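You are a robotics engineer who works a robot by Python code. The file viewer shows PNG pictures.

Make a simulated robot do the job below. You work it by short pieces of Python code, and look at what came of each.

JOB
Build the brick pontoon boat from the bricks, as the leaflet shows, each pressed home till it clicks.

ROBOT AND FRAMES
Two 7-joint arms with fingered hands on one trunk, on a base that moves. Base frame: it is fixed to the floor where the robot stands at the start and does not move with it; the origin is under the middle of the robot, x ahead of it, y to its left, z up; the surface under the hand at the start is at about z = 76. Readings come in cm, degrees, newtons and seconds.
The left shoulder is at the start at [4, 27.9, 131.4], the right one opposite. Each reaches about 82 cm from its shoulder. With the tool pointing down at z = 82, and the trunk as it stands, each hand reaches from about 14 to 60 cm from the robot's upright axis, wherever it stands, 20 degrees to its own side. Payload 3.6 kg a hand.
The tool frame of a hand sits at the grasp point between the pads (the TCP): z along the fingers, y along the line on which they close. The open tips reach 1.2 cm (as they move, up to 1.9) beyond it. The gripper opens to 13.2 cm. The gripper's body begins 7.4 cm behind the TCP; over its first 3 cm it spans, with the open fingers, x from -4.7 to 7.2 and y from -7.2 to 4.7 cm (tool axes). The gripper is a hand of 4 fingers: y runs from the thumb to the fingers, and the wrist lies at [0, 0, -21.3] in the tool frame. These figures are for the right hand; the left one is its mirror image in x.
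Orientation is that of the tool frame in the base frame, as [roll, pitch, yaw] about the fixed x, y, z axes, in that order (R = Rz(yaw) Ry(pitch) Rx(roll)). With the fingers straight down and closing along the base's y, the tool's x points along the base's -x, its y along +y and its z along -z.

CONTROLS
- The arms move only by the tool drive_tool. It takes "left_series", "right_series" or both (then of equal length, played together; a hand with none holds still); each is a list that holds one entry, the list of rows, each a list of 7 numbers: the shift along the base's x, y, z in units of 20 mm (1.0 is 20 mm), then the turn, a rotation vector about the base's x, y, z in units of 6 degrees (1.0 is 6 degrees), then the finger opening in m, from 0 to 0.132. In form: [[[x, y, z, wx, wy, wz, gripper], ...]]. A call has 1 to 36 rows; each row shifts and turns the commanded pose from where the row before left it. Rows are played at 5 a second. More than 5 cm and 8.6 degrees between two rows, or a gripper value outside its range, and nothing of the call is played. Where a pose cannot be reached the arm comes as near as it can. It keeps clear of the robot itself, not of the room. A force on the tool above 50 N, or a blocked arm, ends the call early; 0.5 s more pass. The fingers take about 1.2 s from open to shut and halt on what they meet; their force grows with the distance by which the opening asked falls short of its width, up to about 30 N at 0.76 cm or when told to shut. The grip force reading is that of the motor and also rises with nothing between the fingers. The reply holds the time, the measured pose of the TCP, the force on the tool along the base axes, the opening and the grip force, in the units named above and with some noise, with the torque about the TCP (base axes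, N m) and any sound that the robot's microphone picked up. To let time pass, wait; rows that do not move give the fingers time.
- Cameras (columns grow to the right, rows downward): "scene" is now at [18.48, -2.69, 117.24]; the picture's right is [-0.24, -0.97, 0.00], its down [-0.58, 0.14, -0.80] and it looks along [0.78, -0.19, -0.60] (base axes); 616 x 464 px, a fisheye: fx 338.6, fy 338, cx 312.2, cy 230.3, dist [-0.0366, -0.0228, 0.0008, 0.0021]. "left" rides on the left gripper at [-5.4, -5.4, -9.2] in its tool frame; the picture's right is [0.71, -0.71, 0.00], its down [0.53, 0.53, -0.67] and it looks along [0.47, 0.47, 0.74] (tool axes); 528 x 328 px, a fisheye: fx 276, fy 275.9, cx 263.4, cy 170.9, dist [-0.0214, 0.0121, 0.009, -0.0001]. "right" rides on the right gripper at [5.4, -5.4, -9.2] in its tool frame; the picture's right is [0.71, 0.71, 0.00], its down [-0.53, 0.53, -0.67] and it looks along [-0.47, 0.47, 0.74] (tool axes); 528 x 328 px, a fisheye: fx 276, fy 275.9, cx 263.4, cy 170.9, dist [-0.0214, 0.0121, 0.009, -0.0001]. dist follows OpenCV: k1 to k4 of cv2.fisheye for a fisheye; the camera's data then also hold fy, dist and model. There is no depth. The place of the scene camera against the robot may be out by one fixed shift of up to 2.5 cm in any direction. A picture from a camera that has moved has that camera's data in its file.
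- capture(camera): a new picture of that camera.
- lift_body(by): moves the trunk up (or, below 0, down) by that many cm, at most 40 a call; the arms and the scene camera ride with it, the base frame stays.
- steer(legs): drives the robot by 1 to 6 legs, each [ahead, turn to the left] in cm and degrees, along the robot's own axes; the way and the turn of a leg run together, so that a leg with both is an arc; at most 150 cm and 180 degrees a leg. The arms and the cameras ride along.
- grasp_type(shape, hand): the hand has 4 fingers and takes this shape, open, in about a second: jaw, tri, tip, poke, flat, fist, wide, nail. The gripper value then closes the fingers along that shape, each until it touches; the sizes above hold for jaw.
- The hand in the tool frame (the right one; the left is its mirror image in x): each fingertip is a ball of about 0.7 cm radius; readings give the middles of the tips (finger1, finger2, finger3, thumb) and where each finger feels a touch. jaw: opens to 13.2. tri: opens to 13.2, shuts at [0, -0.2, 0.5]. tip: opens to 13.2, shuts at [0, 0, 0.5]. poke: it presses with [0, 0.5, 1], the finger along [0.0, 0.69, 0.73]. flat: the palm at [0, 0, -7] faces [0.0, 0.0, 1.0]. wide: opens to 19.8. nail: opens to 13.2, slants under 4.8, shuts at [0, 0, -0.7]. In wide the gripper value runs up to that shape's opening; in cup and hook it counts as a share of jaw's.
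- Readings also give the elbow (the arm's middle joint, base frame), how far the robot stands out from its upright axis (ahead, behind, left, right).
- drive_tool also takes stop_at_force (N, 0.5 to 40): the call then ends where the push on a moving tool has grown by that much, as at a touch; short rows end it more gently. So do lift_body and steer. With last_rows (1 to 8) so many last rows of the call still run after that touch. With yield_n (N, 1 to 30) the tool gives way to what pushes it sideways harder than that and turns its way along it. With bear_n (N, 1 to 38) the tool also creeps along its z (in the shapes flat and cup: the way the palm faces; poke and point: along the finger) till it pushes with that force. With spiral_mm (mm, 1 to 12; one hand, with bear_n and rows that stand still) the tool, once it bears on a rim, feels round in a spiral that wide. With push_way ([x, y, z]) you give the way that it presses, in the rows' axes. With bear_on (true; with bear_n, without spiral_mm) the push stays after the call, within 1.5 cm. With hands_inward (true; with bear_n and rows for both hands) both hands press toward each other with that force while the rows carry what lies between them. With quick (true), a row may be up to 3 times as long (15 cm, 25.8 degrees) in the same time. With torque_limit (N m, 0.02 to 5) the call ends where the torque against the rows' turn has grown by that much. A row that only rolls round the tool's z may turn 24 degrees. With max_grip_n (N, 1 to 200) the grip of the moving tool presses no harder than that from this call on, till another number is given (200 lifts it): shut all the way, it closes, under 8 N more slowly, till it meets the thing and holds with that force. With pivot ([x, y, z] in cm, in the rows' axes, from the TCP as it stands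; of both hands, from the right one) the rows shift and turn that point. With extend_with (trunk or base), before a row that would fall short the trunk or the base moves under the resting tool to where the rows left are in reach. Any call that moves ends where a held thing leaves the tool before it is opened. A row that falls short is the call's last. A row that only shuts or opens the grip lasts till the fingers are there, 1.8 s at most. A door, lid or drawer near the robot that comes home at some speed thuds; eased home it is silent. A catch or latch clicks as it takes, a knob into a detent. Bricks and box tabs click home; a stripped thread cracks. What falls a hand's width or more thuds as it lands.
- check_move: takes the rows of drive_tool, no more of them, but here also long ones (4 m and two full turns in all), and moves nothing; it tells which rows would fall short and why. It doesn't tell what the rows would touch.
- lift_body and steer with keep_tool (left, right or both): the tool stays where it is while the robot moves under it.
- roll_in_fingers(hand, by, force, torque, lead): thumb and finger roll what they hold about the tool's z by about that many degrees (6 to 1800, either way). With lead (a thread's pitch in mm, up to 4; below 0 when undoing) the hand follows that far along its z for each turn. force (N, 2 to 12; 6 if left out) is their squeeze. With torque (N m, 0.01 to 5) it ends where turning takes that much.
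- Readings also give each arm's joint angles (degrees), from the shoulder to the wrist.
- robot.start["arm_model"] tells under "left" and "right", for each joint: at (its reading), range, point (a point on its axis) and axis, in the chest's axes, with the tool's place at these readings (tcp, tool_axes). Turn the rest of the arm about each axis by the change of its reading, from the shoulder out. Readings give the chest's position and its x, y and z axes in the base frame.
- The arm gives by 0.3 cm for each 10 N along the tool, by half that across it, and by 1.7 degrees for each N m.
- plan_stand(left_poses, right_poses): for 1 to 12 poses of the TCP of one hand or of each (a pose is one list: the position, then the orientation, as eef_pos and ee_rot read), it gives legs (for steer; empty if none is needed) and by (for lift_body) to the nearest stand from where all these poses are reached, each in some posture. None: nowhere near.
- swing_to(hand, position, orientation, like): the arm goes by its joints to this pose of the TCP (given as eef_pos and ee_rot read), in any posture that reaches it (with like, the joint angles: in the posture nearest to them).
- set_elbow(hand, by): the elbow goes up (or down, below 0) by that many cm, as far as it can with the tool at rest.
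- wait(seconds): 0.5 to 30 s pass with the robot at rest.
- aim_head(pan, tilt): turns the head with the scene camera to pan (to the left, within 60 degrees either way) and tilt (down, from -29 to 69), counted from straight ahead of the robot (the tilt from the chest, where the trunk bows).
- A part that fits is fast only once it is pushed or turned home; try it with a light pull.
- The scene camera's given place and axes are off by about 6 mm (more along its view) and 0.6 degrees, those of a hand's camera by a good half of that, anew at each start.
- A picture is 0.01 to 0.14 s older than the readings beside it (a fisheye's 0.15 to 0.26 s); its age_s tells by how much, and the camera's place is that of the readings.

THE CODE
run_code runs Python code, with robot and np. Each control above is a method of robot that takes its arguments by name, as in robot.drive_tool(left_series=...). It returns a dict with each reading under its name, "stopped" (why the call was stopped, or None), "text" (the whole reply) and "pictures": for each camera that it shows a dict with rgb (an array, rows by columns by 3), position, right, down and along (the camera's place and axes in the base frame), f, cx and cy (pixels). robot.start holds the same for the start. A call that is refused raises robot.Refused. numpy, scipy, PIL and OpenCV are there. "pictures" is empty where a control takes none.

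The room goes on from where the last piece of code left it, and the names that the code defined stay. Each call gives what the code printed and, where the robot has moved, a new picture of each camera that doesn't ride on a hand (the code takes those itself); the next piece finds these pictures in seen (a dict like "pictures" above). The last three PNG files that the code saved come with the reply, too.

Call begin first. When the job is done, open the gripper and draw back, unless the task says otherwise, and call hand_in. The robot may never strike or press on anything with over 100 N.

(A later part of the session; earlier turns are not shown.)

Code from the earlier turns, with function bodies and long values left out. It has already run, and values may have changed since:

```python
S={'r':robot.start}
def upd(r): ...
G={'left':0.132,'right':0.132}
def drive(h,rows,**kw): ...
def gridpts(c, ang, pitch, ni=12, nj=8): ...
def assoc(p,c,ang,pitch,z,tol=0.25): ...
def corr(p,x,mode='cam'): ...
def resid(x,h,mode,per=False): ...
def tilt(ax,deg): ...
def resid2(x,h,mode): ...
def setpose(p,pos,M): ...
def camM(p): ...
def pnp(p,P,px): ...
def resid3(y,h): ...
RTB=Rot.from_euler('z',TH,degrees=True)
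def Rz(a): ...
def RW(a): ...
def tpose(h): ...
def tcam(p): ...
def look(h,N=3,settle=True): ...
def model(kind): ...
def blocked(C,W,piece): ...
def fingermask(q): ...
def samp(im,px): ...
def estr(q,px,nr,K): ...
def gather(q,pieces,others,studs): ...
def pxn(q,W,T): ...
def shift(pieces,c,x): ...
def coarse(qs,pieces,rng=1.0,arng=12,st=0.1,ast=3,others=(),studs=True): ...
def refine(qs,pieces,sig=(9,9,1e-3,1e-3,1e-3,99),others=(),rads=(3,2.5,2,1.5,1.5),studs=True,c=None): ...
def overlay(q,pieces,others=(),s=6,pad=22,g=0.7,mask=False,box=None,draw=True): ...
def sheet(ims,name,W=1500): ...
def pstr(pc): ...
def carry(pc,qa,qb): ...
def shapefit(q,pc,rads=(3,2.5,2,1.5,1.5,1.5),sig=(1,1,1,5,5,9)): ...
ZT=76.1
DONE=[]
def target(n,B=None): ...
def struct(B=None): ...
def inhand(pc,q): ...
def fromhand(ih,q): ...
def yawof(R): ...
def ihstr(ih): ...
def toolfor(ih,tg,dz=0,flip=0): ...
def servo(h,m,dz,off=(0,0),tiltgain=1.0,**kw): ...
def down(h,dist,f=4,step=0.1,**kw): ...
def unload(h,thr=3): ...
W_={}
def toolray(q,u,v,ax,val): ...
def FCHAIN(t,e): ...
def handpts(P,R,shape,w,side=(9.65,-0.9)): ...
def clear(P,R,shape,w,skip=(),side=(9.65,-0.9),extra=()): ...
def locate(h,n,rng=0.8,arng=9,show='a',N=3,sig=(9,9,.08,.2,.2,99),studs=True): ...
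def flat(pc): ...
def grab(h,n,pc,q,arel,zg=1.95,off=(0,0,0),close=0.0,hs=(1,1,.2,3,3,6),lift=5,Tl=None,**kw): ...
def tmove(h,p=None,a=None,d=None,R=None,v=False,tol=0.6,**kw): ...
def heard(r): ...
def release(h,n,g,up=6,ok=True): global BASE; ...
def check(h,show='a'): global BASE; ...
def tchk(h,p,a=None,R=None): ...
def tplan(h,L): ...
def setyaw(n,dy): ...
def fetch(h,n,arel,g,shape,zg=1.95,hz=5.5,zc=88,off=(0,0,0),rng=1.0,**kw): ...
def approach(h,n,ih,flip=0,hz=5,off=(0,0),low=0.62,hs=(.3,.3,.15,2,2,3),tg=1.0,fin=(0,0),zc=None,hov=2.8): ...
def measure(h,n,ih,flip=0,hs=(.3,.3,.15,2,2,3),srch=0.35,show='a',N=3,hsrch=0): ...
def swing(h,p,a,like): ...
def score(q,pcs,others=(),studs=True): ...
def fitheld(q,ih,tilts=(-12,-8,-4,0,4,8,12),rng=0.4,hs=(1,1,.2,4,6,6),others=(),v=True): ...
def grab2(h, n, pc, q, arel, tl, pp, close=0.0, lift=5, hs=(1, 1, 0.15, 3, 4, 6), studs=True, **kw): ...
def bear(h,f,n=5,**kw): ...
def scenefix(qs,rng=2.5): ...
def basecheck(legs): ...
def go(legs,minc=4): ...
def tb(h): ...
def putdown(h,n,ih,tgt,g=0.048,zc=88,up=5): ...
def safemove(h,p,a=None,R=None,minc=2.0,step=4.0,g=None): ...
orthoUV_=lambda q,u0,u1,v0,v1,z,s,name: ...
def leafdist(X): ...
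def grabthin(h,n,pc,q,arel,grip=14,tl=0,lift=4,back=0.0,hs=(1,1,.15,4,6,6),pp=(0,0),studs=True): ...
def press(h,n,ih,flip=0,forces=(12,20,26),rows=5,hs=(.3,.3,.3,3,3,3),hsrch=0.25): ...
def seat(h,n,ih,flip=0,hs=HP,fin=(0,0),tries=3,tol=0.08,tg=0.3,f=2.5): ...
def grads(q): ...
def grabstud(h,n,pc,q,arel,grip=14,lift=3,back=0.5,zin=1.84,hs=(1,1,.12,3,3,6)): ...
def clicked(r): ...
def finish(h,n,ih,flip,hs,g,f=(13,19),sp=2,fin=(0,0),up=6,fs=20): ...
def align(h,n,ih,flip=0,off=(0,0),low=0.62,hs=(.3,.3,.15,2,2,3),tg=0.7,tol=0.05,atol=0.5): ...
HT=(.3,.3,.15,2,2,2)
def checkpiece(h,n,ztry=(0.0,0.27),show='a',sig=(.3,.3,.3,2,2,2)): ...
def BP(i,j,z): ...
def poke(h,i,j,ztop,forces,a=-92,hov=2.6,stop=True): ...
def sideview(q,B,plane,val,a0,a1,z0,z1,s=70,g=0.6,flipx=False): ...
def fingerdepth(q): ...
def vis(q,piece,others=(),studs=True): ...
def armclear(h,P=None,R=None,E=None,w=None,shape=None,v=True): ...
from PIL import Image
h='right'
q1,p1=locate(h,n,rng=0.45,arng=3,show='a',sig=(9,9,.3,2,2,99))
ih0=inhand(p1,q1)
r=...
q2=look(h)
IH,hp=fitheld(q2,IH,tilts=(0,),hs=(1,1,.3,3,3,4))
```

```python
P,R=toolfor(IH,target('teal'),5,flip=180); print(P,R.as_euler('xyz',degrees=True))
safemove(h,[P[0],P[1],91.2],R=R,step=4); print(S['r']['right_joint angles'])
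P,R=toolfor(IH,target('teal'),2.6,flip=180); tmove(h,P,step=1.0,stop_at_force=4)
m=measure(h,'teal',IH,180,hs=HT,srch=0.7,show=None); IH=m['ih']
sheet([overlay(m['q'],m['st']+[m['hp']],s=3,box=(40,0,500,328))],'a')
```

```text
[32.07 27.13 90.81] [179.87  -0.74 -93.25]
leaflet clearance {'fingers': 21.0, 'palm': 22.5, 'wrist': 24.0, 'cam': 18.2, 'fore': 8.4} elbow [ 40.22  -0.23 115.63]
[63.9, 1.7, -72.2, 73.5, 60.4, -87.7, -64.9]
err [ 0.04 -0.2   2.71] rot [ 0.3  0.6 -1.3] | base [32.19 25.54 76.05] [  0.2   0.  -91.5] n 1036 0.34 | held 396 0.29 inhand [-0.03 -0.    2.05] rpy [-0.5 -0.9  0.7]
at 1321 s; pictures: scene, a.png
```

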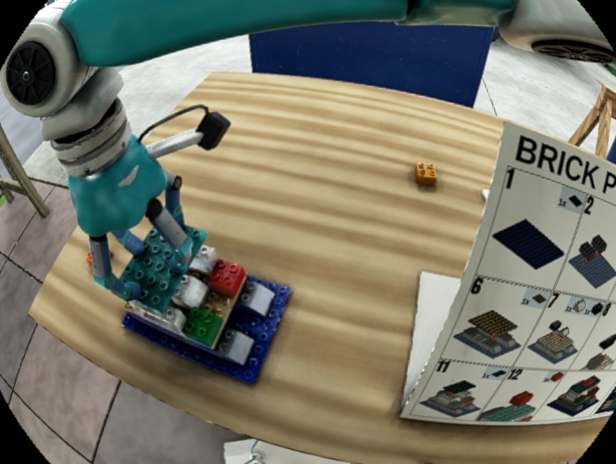

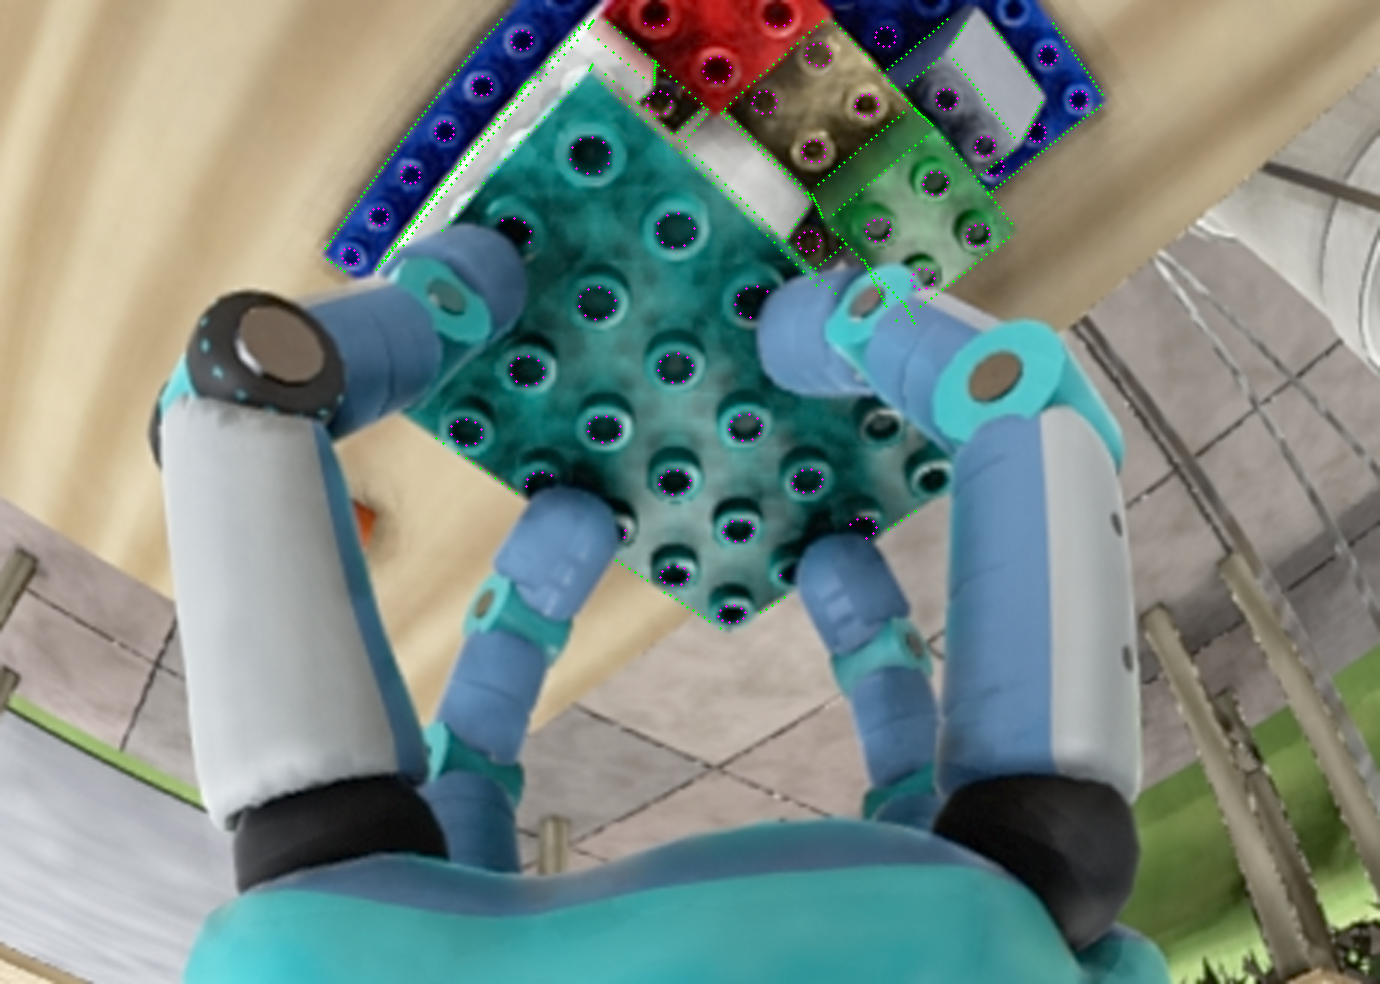

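```python
BASE=flat(m['st'][0])
r=upd(robot.set_elbow(hand='right',by=4)); armclear(h); print(r['right_joint angles']); tb(h)
m=measure(h,'teal',IH,180,hs=HT,srch=0.5,show=None); IH=m['ih']
r=servo(h,m,0.9,(0,0),tiltgain=1.0,stop_at_force=4)
if not r['stopped']:
    m=align(h,'teal',IH,180,(0,0),0.62,HT,0.7,tol=0.04,atol=0.3); IH=m['ih']
tb(h); armclear(h)
sheet([overlay(m['q'],m['st']+[m['hp']],s=3,box=(90,0,460,240))],'a')
```

```text
leaflet clearance {'fingers': 20.6, 'palm': 22.0, 'wrist': 23.0, 'cam': 17.9, 'fore': 10.1} elbow [ 40.75   0.74 117.76]
[69.9, 2.1, -84.6, 70.3, 69.8, -76.2, -62.3]
right t 1322.3 T [31.98 27.1  88.47] rpy [-0.1  0.2 86.5] F [ 0.4 -1.1  0.1] M [0.02 0.04 0.01] w 5.59 gf 20.3 
err [ 0.01 -0.2   2.7 ] rot [ 0.3  0.6 -1.4] | base [32.18 25.53 76.06] [  0.2   0.  -91.5] n 1021 0.33 | held 394 0.29 inhand [-0.03  0.01  2.04] rpy [-0.5 -0.9  0.7]
err [ 0.08 -0.03  0.96] rot [ 0.3  0.1 -0.1] | base [32.03 25.62 76.05] [  0.2   0.2 -91.4] n 999 0.26 | held 406 0.32 inhand [-0.05 -0.01  2.03] rpy [-0.7 -1.1  0.7]
err [0.08 0.07 0.64] rot [ 0.3 -0.  -0. ] | base [32.17 25.62 76.21] [  0.1   0.1 -91.3] n 980 0.26 | held 410 0.28 inhand [-0.02 -0.01  2.  ] rpy [-0.7 -0.9  0.8]
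err [-0.04  0.06  0.57] rot [-0.2 -0.3  0. ] | base [32.17 25.7  76.06] [  0.2   0.2 -91.3] n 968 0.27 | held 410 0.27 inhand [-0.06 -0.03  1.96] rpy [-0.7 -0.8  0.8]
err [-0.08 -0.08  0.58] rot [-0.2  0.  -0.1] | base [32.22 25.67 76.02] [  0.2   0.2 -91.4] n 974 0.27 | held 404 0.30 inhand [-0.06  0.    2.02] rpy [-0.7 -1.2  0.7]
err [-0.02 -0.04  0.61] rot [-0.2 -0.1 -0.1] | base [32.19 25.55 76.06] [  0.1   0.1 -91.3] n 990 0.25 | held 403 0.30 inhand [-0.02  0.    2.05] rpy [-0.7 -1.2  0.7]
right t 1328.5 T [32.19 27.17 86.4 ] rpy [ 0.7  1.  87.9] F [-0.   0.3 -0.6] M [-0.04 -0.02 -0.02] w 5.59 gf 20.2 
leaflet clearance {'fingers': 20.6, 'palm': 22.0, 'wrist': 22.7, 'cam': 18.2, 'fore': 9.6} elbow [ 40.12   0.83 117.4 ]
at 1328 s; pictures: scene, a.png
```

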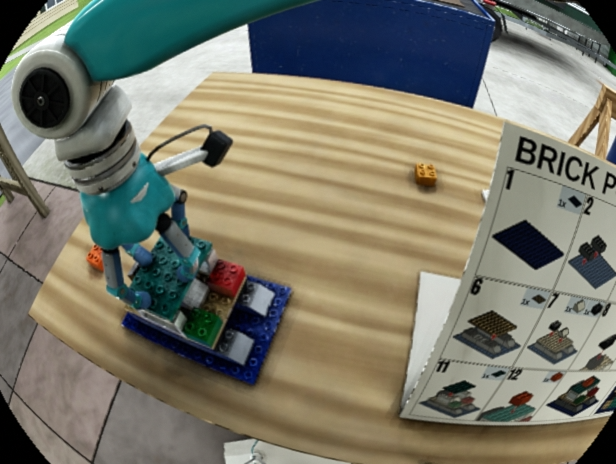

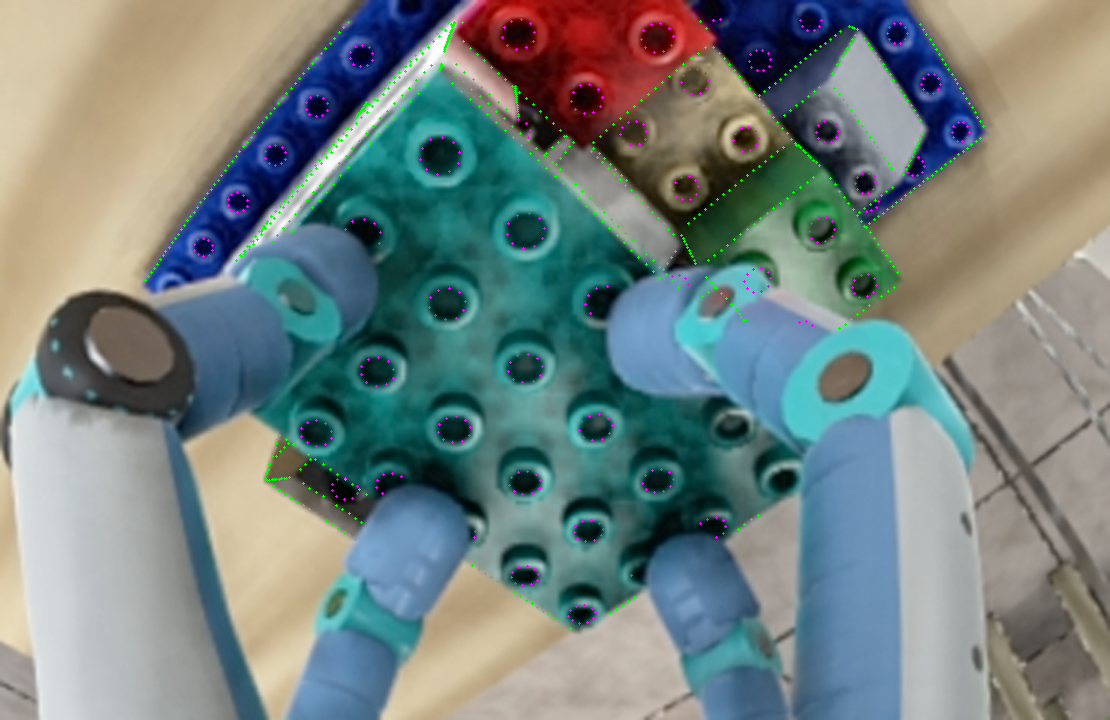

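```python
down(h,0.7,f=2.5)
m=measure(h,'teal',IH,180,hs=HT,show=None); IH=m['ih']
ok=False
if np.abs(m['e'][:2]).max()<0.1 and m['e'][2]<0.6:
    for ff in (14,21,28):
        r=bear(h,ff,n=5); ok=clicked(r)
        m=measure(h,'teal',IH,180,hs=HT,show=None); IH=m['ih']
        if ok or r['stopped'] or np.abs(m['e'][:2]).max()>0.15: break
print(ok)
sheet([overlay(m['q'],m['st']+[m['hp']],s=3,box=(90,0,460,240))],'a')
```

```text
right t 1329.9 T [31.96 27.25 86.16] rpy [ 0.4  0.8 87.8] F [ 0.3 -1.3  2.2] M [ 0.03 -0.14 -0.06] w 5.59 gf 19.9 STOP: stopped in row 5 (right hand): the force on the tool changed by as much as was asked; the commanded 
err [-0.07 -0.13  0.37] rot [-0.1  0.1 -0.1] | base [32.18 25.59 76.01] [  0.3   0.2 -90.9] n 974 0.26 | held 410 0.31 inhand [-0.05  0.01  2.04] rpy [-0.6 -1.2  0.7]
False
at 1330 s; pictures: scene, a.png
```

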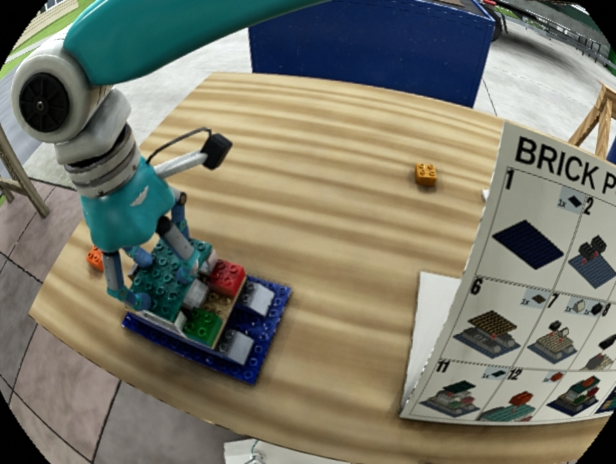

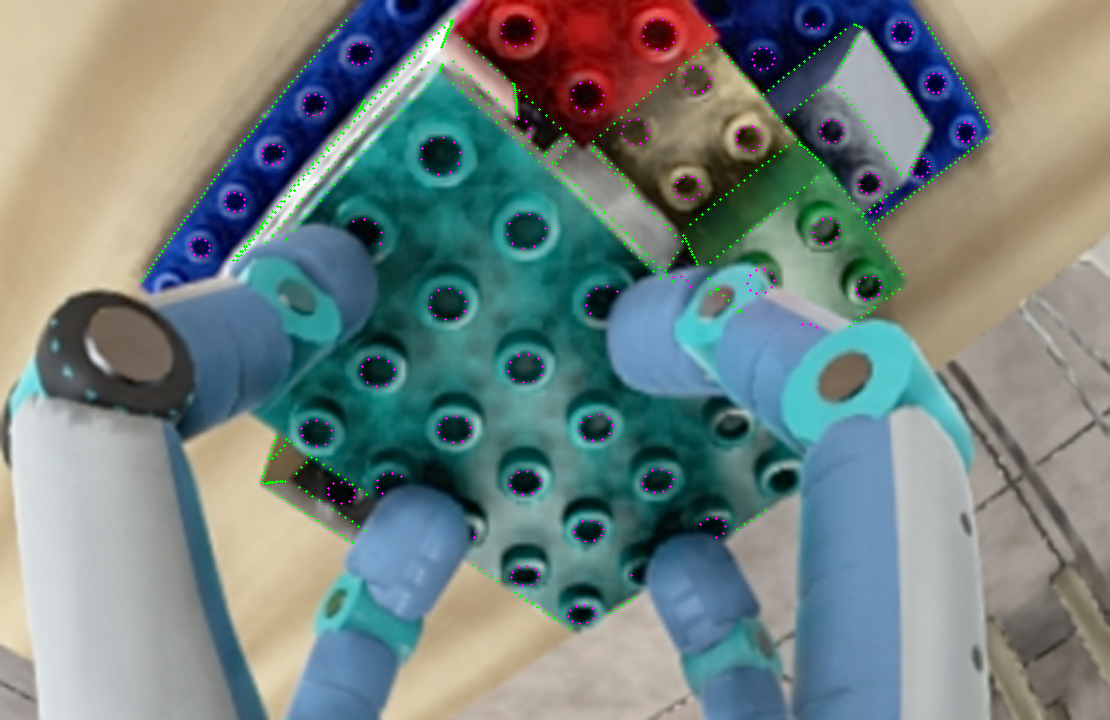

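```python
for k in range(4):
    servo(h,m,0.56,(0,0),tiltgain=0); m=align(h,'teal',IH,180,(0,0),0.52,HT,0.2,tol=0.05,atol=0.35); IH=m['ih']
    down(h,0.6,f=2.5); m=measure(h,'teal',IH,180,hs=HT,show=None); IH=m['ih']
    if np.abs(m['e'][:2]).max()<0.07: break
sheet([overlay(m['q'],m['st']+[m['hp']],s=3,box=(90,0,460,240))],'a')
```

```text
err [0.01 0.04 0.57] rot [ 0.1 -0.3  0.5] | base [32.19 25.52 76.07] [  0.2   0.1 -91.3] n 987 0.27 | held 402 0.28 inhand [-0.02 -0.05  2.  ] rpy [-0.8 -0.8  0.8]
err [-0.03  0.09  0.57] rot [ 0.1 -0.1 -0.1] | base [32.24 25.6  76.04] [  0.1   0.1 -91.3] n 946 0.26 | held 408 0.29 inhand [-0.03 -0.01  2.01] rpy [-0.7 -1.   0.7]
err [0.06 0.06 0.51] rot [ 0.  -0.1 -0. ] | base [32.25 25.57 76.04] [  0.3   0.1 -91.3] n 983 0.25 | held 409 0.27 inhand [-0.01 -0.03  1.99] rpy [-0.8 -1.   0.8]
err [-0.06 -0.04  0.48] rot [-0.   0.1 -0.2] | base [32.13 25.61 76.05] [  0.1   0.1 -91.4] n 986 0.27 | held 404 0.31 inhand [-0.05  0.01  2.03] rpy [-0.6 -1.2  0.7]
err [0.02 0.05 0.57] rot [ 0.1 -0.2 -0. ] | base [32.27 25.54 76.08] [  0.2   0.1 -91.3] n 981 0.26 | held 403 0.28 inhand [-0.02 -0.04  1.99] rpy [-0.8 -0.9  0.8]
right t 1336.6 T [32.22 27.12 86.27] rpy [ 0.5  0.9 87.8] F [-0.7 -0.1  1.5] M [ 0.04 -0.04 -0.03] w 5.59 gf 19.3 STOP: stopped in row 3 (right hand): the force on the tool changed by as much as was asked; the commanded 
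err [0.05 0.05 0.39] rot [ 0.2  0.  -0.1] | base [32.17 25.58 76.18] [  0.1   0.1 -91.3] n 960 0.25 | held 405 0.27 inhand [-0.02 -0.03  2.02] rpy [-0.7 -1.   0.8]
at 1337 s; pictures: scene, a.png
```

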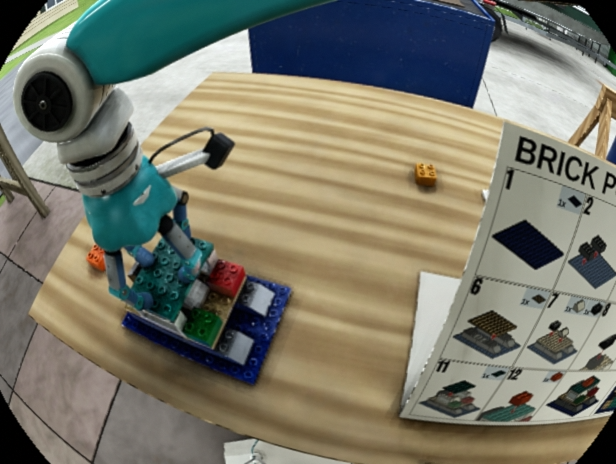

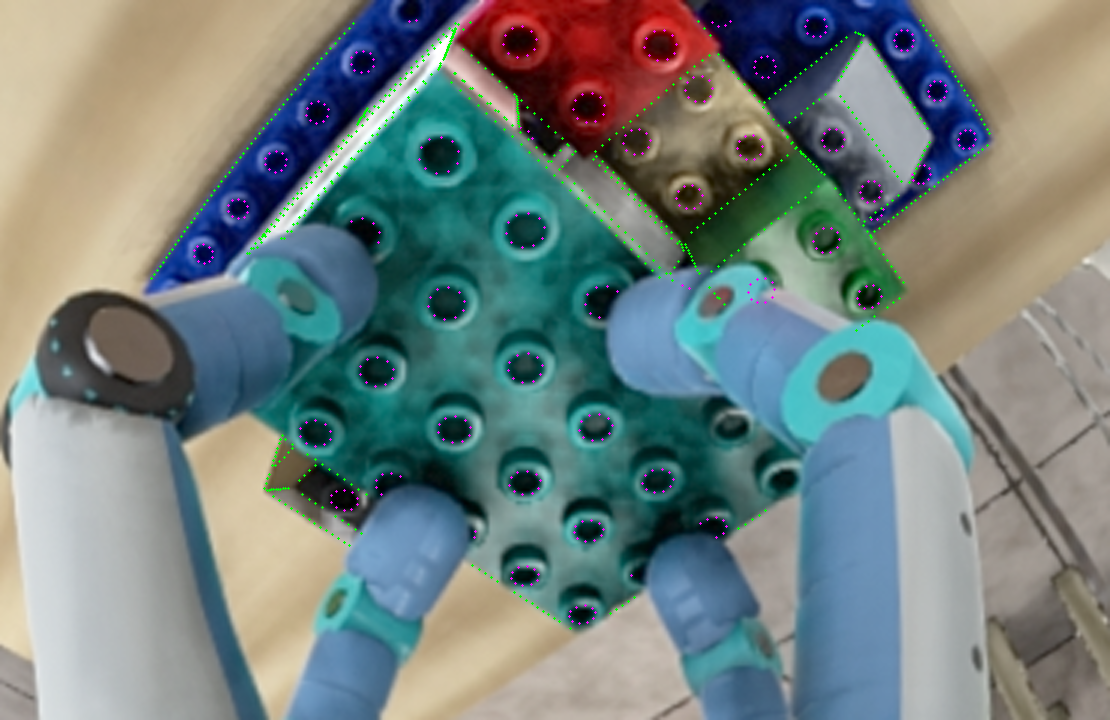

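```python
ok=False
for ff in (14,21,28):
    r=bear(h,ff,n=5); ok=clicked(r)
    m=measure(h,'teal',IH,180,hs=HT,show=None); IH=m['ih']
    if ok or r['stopped'] or np.abs(m['e'][:2]).max()>0.15: break
print(ok,S['r']['right_fingertips'])
sheet([overlay(m['q'],m['st']+[m['hp']],s=3,box=(90,0,460,240))],'a')
```

```text
right t 1338.3 T [32.25 27.25 86.05] rpy [ 0.4  0.9 87.7] F [ 0.4 -1.  13.8] M [ 0.02  0.03 -0.02] w 5.59 gf 19.4 
    touch [1, 1, 1, 1]
err [-0.02  0.02  0.27] rot [0.  0.1 0.1] | base [32.19 25.66 76.11] [  0.1   0.1 -91.6] n 941 0.26 | held 408 0.28 inhand [-0.04  0.    1.99] rpy [-0.6 -1.1  0.8]
right t 1340.0 T [32.25 27.25 86.  ] rpy [ 0.5  0.8 87.9] F [ 0.9 -2.2 19.2] M [-0.07  0.03 -0.21] w 5.63 gf 19.9 
    touch [1, 1, 1, 1]
err [-0.01  0.04  0.24] rot [0.  0.3 0.1] | base [32.25 25.71 76.08] [  0.3   0.1 -91.5] n 977 0.27 | held 406 0.28 inhand [-0.06 -0.04  1.99] rpy [-0.6 -1.   0.8]
right t 1341.8 T [32.18 27.29 85.68] rpy [ 0.4  0.8 87.9] F [ 1.5 -2.6 27.7] M [-0.13  0.04 -0.24] w 5.63 gf 19.9 
   > heard: click
    touch [1, 1, 1, 1]
err [-0.02  0.02 -0.02] rot [ 0.1 -0.   0.1] | base [32.15 25.67 76.02] [  0.2   0.1 -91.4] n 959 0.25 | held 409 0.28 inhand [-0.02 -0.02  2.  ] rpy [-0.7 -0.9  0.8]
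True [[2.65, 0.03, 0.5], [-0.02, 4.09, 0.58], [-2.33, -0.02, 0.38], [0.0, -3.93, 0.54]]
at 1342 s; pictures: scene, a.png
```

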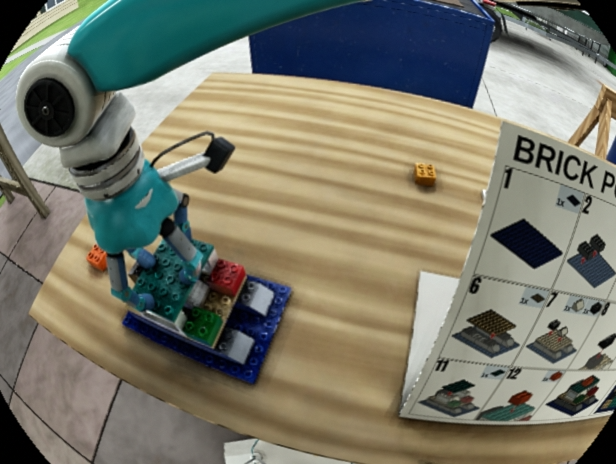

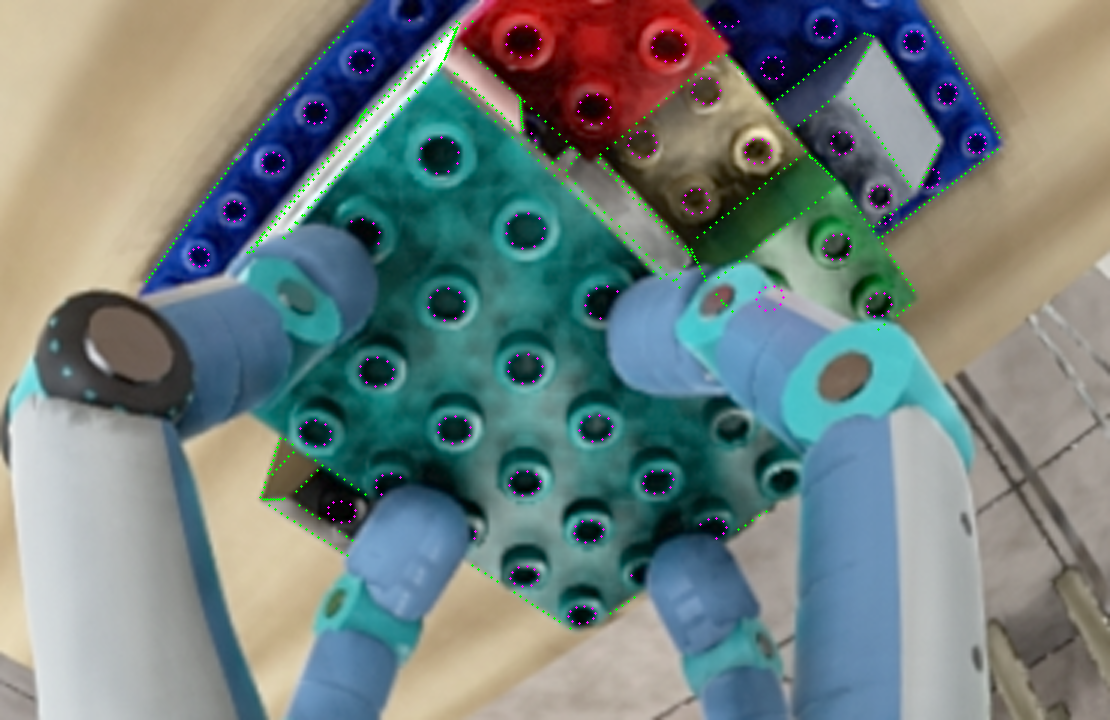

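```python
q,st=release(h,'teal',0.112,up=6); armclear(h)
q,pcs,p=checkpiece(h,'teal'); print(DONE)
```

```text
right t 1344.3 T [32.29 27.11 85.89] rpy [ 0.4  0.7 87.8] F [1.  1.5 2. ] M [-0.03 -0.   -0.06] w 5.62 gf 20.1 
right t 1345.8 T [32.2  27.06 85.6 ] rpy [ 0.5  1.1 87.9] F [ 0.2  0.1 -1.4] M [-0.16  0.01  0.  ] w 11.52 gf 0.1 
base pos [32.46 25.55 76.03] rpy [ -0.9  -0.1 -92.1] mad 0.59
BASE updated
leaflet clearance {'fingers': 19.5, 'palm': 22.3, 'wrist': 23.9, 'cam': 18.1, 'fore': 11.9} elbow [ 41.71   0.72 119.44]
teal err [0.02 0.07 0.18] rot [ 1.3  0.9 -1. ] base base pos [32.43 25.59 75.97] rpy [ -0.9  -0.2 -92.3] 564 334 mad 0.54 0.51
['g1', 'g2', 'g3', 'g4', 's1', 's2', 'p4', 'p3', 'p1', 'p2', 'tan', 'wsl', 'blk', 'bsl', 'grn', 'red', 'w1', 'w2', 'teal']
at 1349 s; pictures: scene, a.png
```

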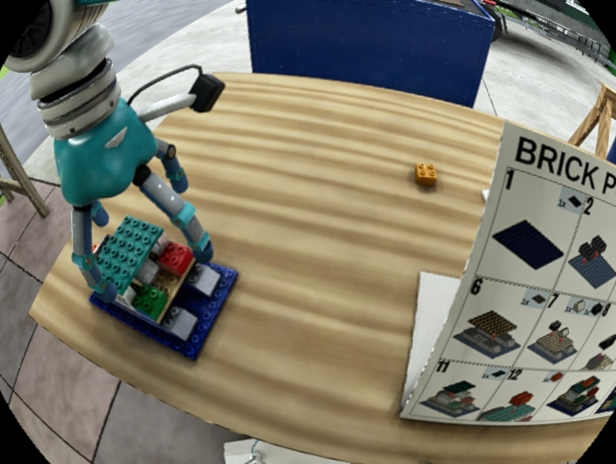

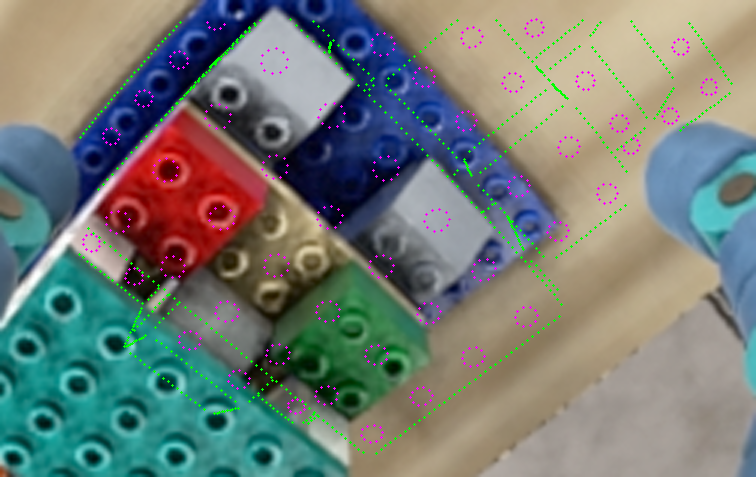

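```python
BASE_OLD=('base',np.array([32.17,25.62,ZT]),Rz(-91.4))
best=None
for dv in (3,4,5,6):
    BASE=('base',np.array([32.17,25.62+dv,ZT]),Rz(-91.4))
    st,sc=coarse([q],struct(),rng=.7,arng=4,ast=2,st=.14)
    print(dv,sc,pstr(st[0]))
    if best is None or sc>best[0]: best=(sc,st)
st,inf=refine([q],best[1],sig=(.5,.5,.15,.4,.4,2),rads=(4,3,3,2,2,1.5)); print(pstr(st[0]),inf['mad'],inf['n'])
BASE=flat(st[0])
sheet([overlay(q,st,s=3,pad=8)],'a')
Image.fromarray(q['rgb'].astype(np.uint8)).resize((1056,656),Image.BICUBIC).save('raw.png')
```

```text
3 0.4712512389247702 base pos [32.87 29.32 76.1 ] rpy [  0.    0.  -87.4]
4 0.5309856255974187 base pos [32.59 29.62 76.1 ] rpy [  0.    0.  -93.4]
5 0.601958292889694 base pos [32.73 31.32 76.1 ] rpy [  0.    0.  -93.4]
6 0.6004546646059297 base pos [32.73 31.34 76.1 ] rpy [  0.    0.  -93.4]
base pos [32.65 31.34 76.  ] rpy [  0.1   0.  -93. ] 0.42139156014517676 1634
at 1349 s; pictures: a.png, raw.png
```

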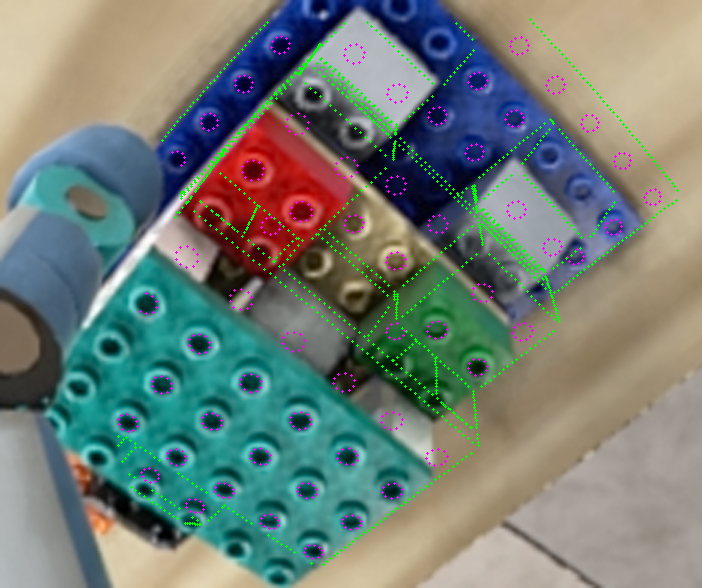

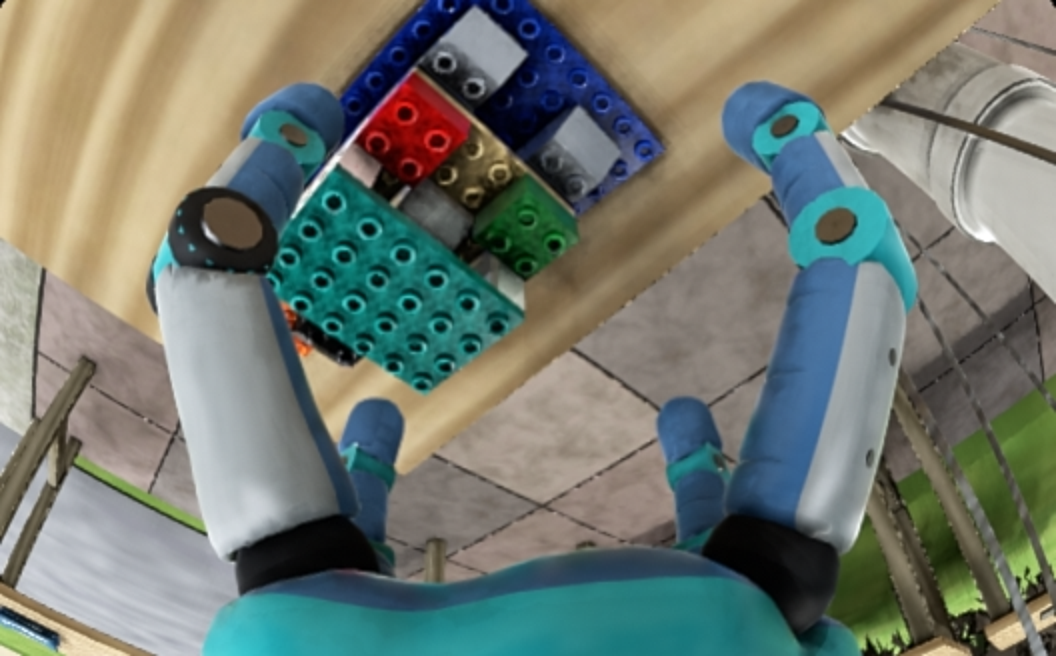

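```python
BASE=('base',np.array([32.72,32.94,ZT]),Rz(-93))
st,sc=coarse([q],struct(),rng=.5,arng=2,ast=1,st=.07); st,inf=refine([q],st,sig=(.5,.5,.15,.4,.4,2),rads=(4,3,3,2,2,1.5)); print(sc,pstr(st[0]),inf['mad'],inf['n'])
BASE=flat(st[0])
tmove(h,d=[0,6,2]); armclear(h)
q,st=check(h,show='a')
q,pcs,p=checkpiece(h,'teal',show=None)
Image.fromarray(q['rgb'].astype(np.uint8)).resize((1056,656),Image.BICUBIC).save('raw.png')
```

```text
0.8422242036305855 base pos [32.73 32.95 75.97] rpy [  0.3  -0.1 -93.1] 0.2782167355644478 2082
leaflet clearance {'fingers': 25.4, 'palm': 28.1, 'wrist': 29.9, 'cam': 24.0, 'fore': 14.6} elbow [ 37.49   5.04 120.88]
base pos [32.95 33.   76.11] rpy [  0.4  -0.  -93. ] mad 0.29
BASE updated
teal err [-0.05 -0.04 -0.11] rot [ 0.2  0.3 -0. ] base base pos [32.95 33.02 76.16] rpy [  0.3   0.1 -93. ] 1202 650 mad 0.35 0.18
at 1351 s; pictures: scene, a.png, raw.png
```

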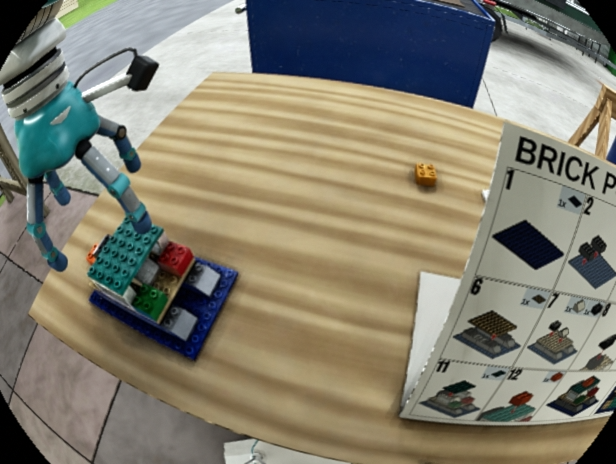

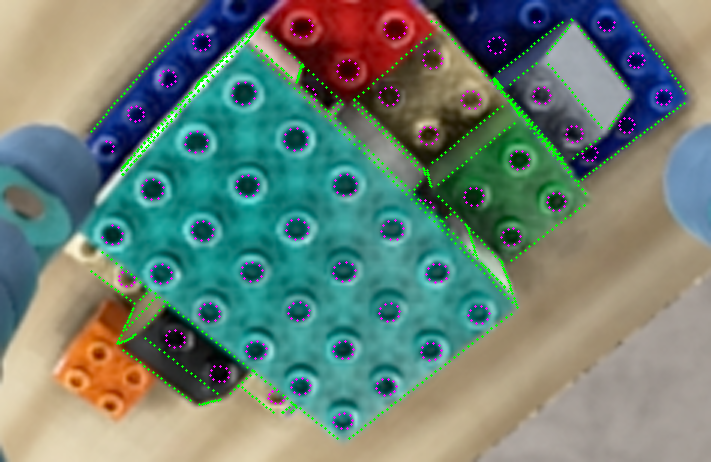

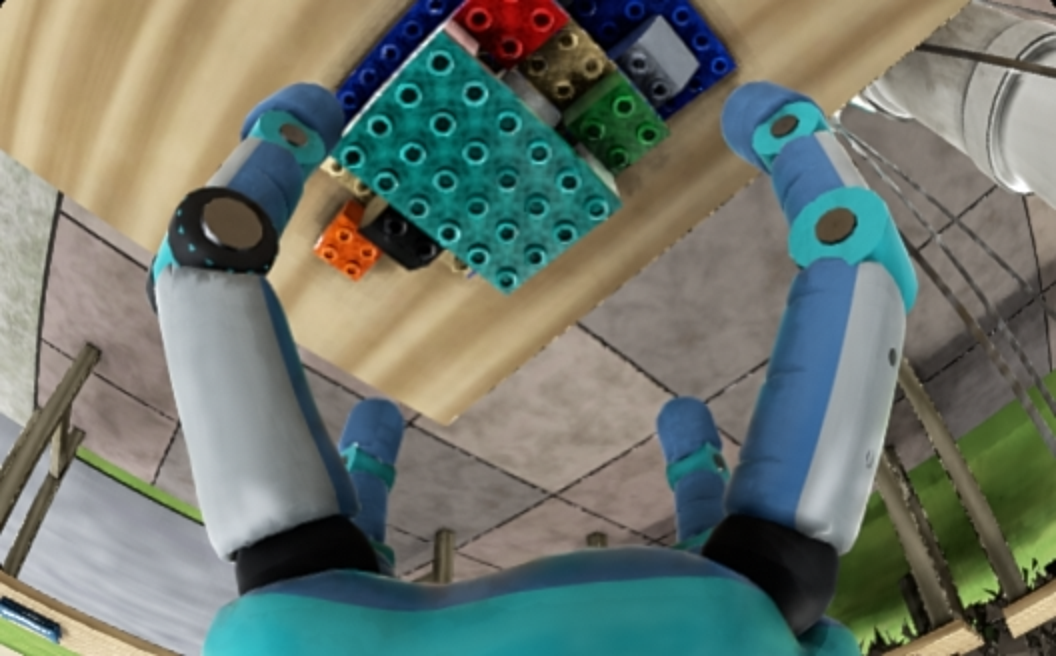

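```python
safemove('right',[33,30,104]); safemove('right',[38,12,113],a=60); safemove('right',[42,-10,117],a=30,g=0.06); print(S['r']['right_joint angles'])
h='left'; print(S['r']['left_joint angles'])
Pp=BP(1,4,4.8)+BASE[2].apply([-3.0,0,0.5]); print(Pp)
for a in (-48,-138): 
    tchk(h,[Pp[0],Pp[1],100],a=a); tchk(h,Pp,a=a); tchk(h,Pp+[0,-10,0],a=a)
    for w in (1.5,2.5):
        for dx in (-3,-2,-1.8,-1.6): print(a,w,dx,clear(BP(1,4,4.8)+BASE[2].apply([dx,0,0.5]),RW(a),'jaw',w))
```

```text
leaflet clearance {'fingers': 23.7, 'palm': 27.3, 'wrist': 32.6, 'cam': 24.3, 'fore': 19.5} elbow [ 42.13   3.09 126.39]
leaflet clearance {'fingers': 12.6, 'palm': 17.3, 'wrist': 28.2, 'cam': 19.0, 'fore': 25.1} elbow [ 51.6  -13.28 130.27]
leaflet clearance {'fingers': 13.7, 'palm': 18.0, 'wrist': 30.2, 'cam': 22.9, 'fore': 29.3} elbow [ 45.18 -38.64 136.08]
[66.0, 89.4, -44.9, 142.6, 109.6, -92.7, -18.4]
[38.8, 111.9, -46.5, 144.6, -82.6, 69.4, -106.8]
[33.53 43.98 81.4 ]
left [ 33.5  44.  100. ] every row is in reach
left [33.5 44.  81.4] every row is in reach
left [33.5 34.  81.4] every row is in reach
-48 1.5 -3 [('table', 4.08), ('#blk', 0.8, 'f3'), ('#bsl', 0.18, 'f3')]
-48 1.5 -2 [('table', 4.08), ('#tan', 0.67, 'f3'), ('#blk', -0.13, 'f3'), ('#bsl', -0.52, 'f3')]
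-48 1.5 -1.8 [('table', 4.08), ('#p1', 1.17, 'f2'), ('#p2', 1.17, 'f3'), ('#tan', 0.53, 'f3'), ('#blk', -0.29, 'f3'), ('#bsl', -0.64, 'f3')]
-48 1.5 -1.6 [('table', 4.08), ('#p1', 1.09, 'f2'), ('#p2', 1.09, 'f3'), ('#tan', 0.36, 'f3'), ('#blk', -0.49, 'f3'), ('#bsl', -0.75, 'f3'), ('#teal', 1.07, 'f3')]
-48 2.5 -3 [('table', 4.08), ('#tan', 1.19, 'f3'), ('#blk', 0.53, 'f3'), ('#bsl', 0.16, 'f3')]
-48 2.5 -2 [('table', 4.08), ('#p1', 1.03, 'f2'), ('#p2', 1.03, 'f3'), ('#tan', 0.44, 'f3'), ('#blk', -0.4, 'f3'), ('#bsl', -0.47, 'f3')]
-48 2.5 -1.8 [('table', 4.08), ('#p1', 0.92, 'f2'), ('#p2', 0.92, 'f3'), ('#tan', 0.32, 'f3'), ('#blk', -0.59, 'f3'), ('#bsl', -0.59, 'f3'), ('#teal', 1.05, 'f3')]
-48 2.5 -1.6 [('table', 4.08), ('#p1', 0.82, 'f2'), ('#p2', 0.82, 'f3'), ('#tan', 0.17, 'f3'), ('#blk', -0.7, 'f3'), ('#bsl', -0.7, 'f3'), ('#teal', 0.87, 'f3')]
left [ 33.5  44.  100. ] left hand would fall short: row 8, 9 (row 8: joint 7 at its end (1 is at the shoulder); short by 3.1 cm and 11.0 degrees; another posture of the arm reaches the last pose; with extend_with the robot looks for a place from which the rows are in reach)
left [33.5 44.  81.4] left hand would fall short: row 9, 10, 11 (row 9: joint 7 at its end (1 is at the shoulder); short by 0.4 cm and 1.0 degrees; another posture of the arm reaches the last pose; with extend_with the robot looks for a place from which the rows are in reach)
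left [33.5 34.  81.4] left hand would fall short: row 11 (row 11: joint 7 at its end (1 is at the shoulder); short by 2.5 cm and 7.0 degrees; another posture of the arm reaches the last pose; with extend_with the robot looks for a place from which the rows are in reach)
-138 1.5 -3 [('table', 4.08), ('#blk', 0.8, 'f2'), ('#bsl', 0.18, 'f2')]
-138 1.5 -2 [('table', 4.08), ('#tan', 0.67, 'f2'), ('#blk', -0.13, 'f2'), ('#bsl', -0.52, 'f2')]
-138 1.5 -1.8 [('table', 4.08), ('#p1', 1.17, 'f1'), ('#p2', 1.17, 'f2'), ('#tan', 0.53, 'f2'), ('#blk', -0.29, 'f2'), ('#bsl', -0.64, 'f2')]
-138 1.5 -1.6 [('table', 4.08), ('#p1', 1.09, 'f1'), ('#p2', 1.09, 'f2'), ('#tan', 0.36, 'f2'), ('#blk', -0.49, 'f2'), ('#bsl', -0.75, 'f2'), ('#teal', 1.07, 'f2')]
-138 2.5 -3 [('table', 4.08), ('#tan', 1.19, 'f2'), ('#blk', 0.53, 'f2'), ('#bsl', 0.16, 'f2')]
-138 2.5 -2 [('table', 4.08), ('#p1', 1.03, 'f1'), ('#p2', 1.03, 'f2'), ('#tan', 0.44, 'f2'), ('#blk', -0.4, 'f2'), ('#bsl', -0.47, 'f2')]
-138 2.5 -1.8 [('table', 4.08), ('#p1', 0.92, 'f1'), ('#p2', 0.92, 'f2'), ('#tan', 0.32, 'f2'), ('#blk', -0.59, 'f2'), ('#bsl', -0.59, 'f2'), ('#teal', 1.05, 'f2')]
-138 2.5 -1.6 [('table', 4.08), ('#p1', 0.82, 'f1'), ('#p2', 0.82, 'f2'), ('#tan', 0.17, 'f2'), ('#blk', -0.7, 'f2'), ('#bsl', -0.7, 'f2'), ('#teal', 0.87, 'f2')]
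at 1363 s; pictures: scene
```

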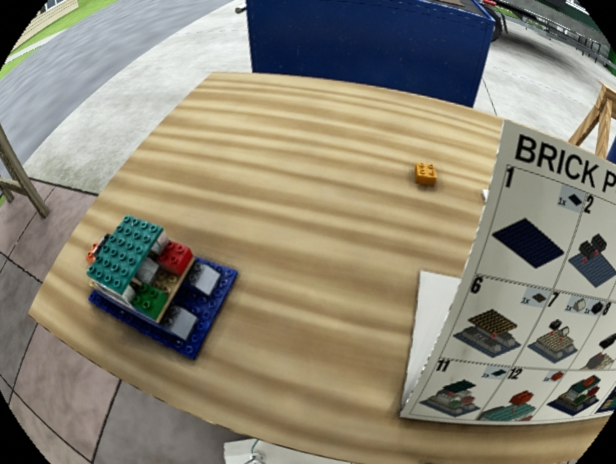

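```python
tmove(h,[33.5,45.5,100],a=-48,g=0.022); tmove(h,[33.5,45.5,88],a=-48)
q,st=check(h,show=None); print(S['r']['left_joint angles'])
Pp=BP(1,4,4.7)+BASE[2].apply([-4.2,0,0.5]); tmove(h,[Pp[0],Pp[1],88],a=yawof(BASE[2])+45); tmove(h,Pp,step=1.2,stop_at_force=4,v=True)
q,st=check(h,show='a')
Image.fromarray(q['rgb'].astype(np.uint8)).resize((1056,656),Image.BICUBIC).save('raw.png')
print('tool in boat frame',st[0][2].inv().apply(q['T']-st[0][1]))
```

```text
base pos [32.7  32.95 76.19] rpy [  0.1  -0.5 -93.3] mad 0.28
BASE updated
[53.4, 39.3, -66.7, 81.5, -113.8, 78.1, -117.9]
left t 1371.4 T [33.39 45.07 81.42] rpy [ -0.2  -0.3 -48.2] F [0.5 0.2 1. ] M [ 0.03  0.01 -0.01] w 2.18 gf 0.0 
base pos [32.77 32.92 76.28] rpy [  0.5  -0.4 -93.2] mad 0.22
tool in boat frame [-12.13  -0.02   5.24]
at 1372 s; pictures: scene, a.png, raw.png
```

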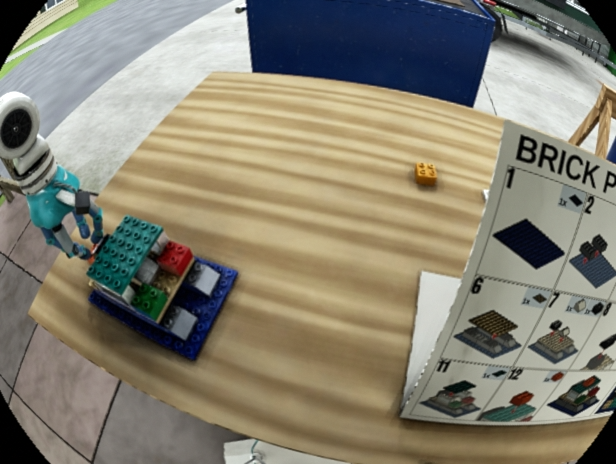

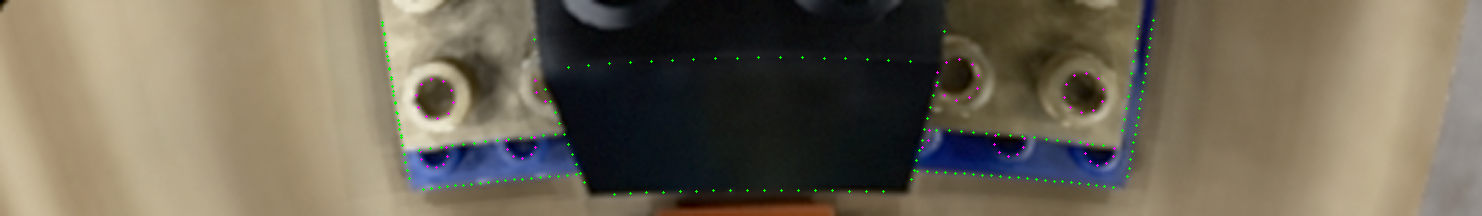

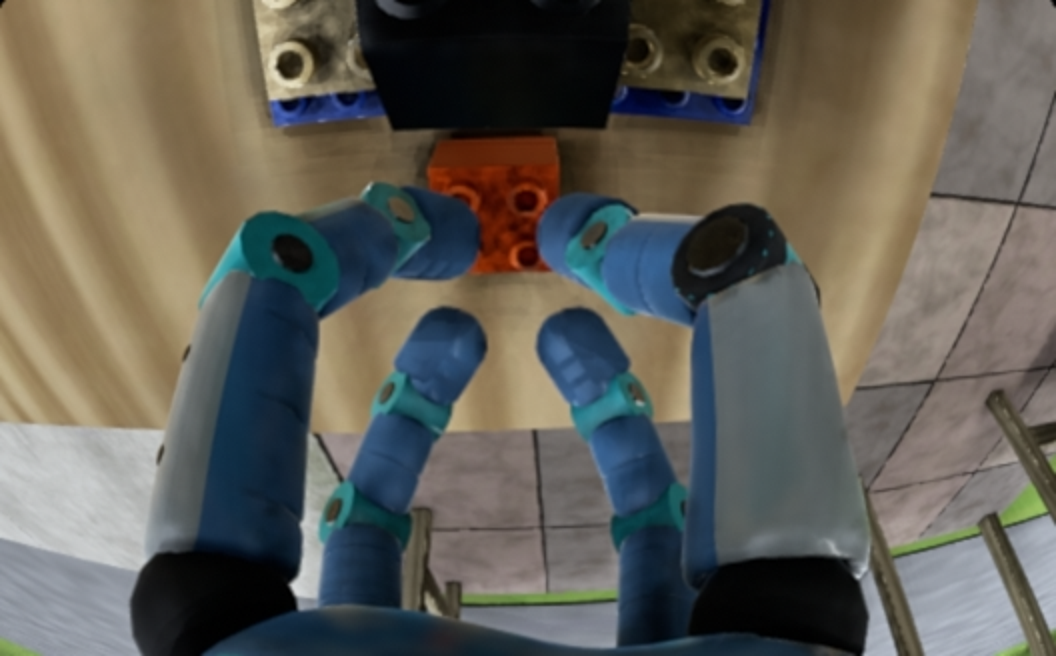

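```python
ax=BASE[2].apply([1,0,0]); B0=BASE
def pushstep(dist):
    global BASE
    nrow=int(np.ceil(dist/0.3)); d=RTB.apply(ax*dist/nrow)/2
    r=drive(h,[list(d)+[0,0,0,G[h]]]*nrow,stop_at_force=5); tb(h)
    q=look(h); res=[]
    for gap in (9.6,10.0,10.4,10.8):
        p=q['T']+ax*gap; BASE=('base',np.array([p[0],p[1],ZT]),BASE[2])
        st,sc=coarse([q],struct(),rng=.3,arng=3,ast=1.5,st=.1); res.append((sc,st))
    sc,st=max(res,key=lambda x:x[0]); st,inf=refine([q],st,sig=(.5,.5,.15,.4,.4,2),rads=(4,3,3,2,2,1.5))
    print(sc,pstr(st[0]),inf['mad'],'tool in boat frame',st[0][2].inv().apply(q['T']-st[0][1])); BASE=flat(st[0])
    sheet([overlay(q,st,s=2,box=(60,0,470,328))],'a'); return q
q=pushstep(5.0)
```

```text
left t 1375.8 T [33.16 40.24 81.4 ] rpy [ -0.2  -0.3 -48.2] F [0.1 0.2 0.1] M [ 0.01 -0.04 -0.05] w 2.31 gf 0.1 
0.6627737919507081 base pos [32.68 29.78 76.25] rpy [  0.4  -0.5 -92.2] 0.31405462148268964 tool in boat frame [-10.42   0.15   5.25]
at 1376 s; pictures: scene, a.png
```

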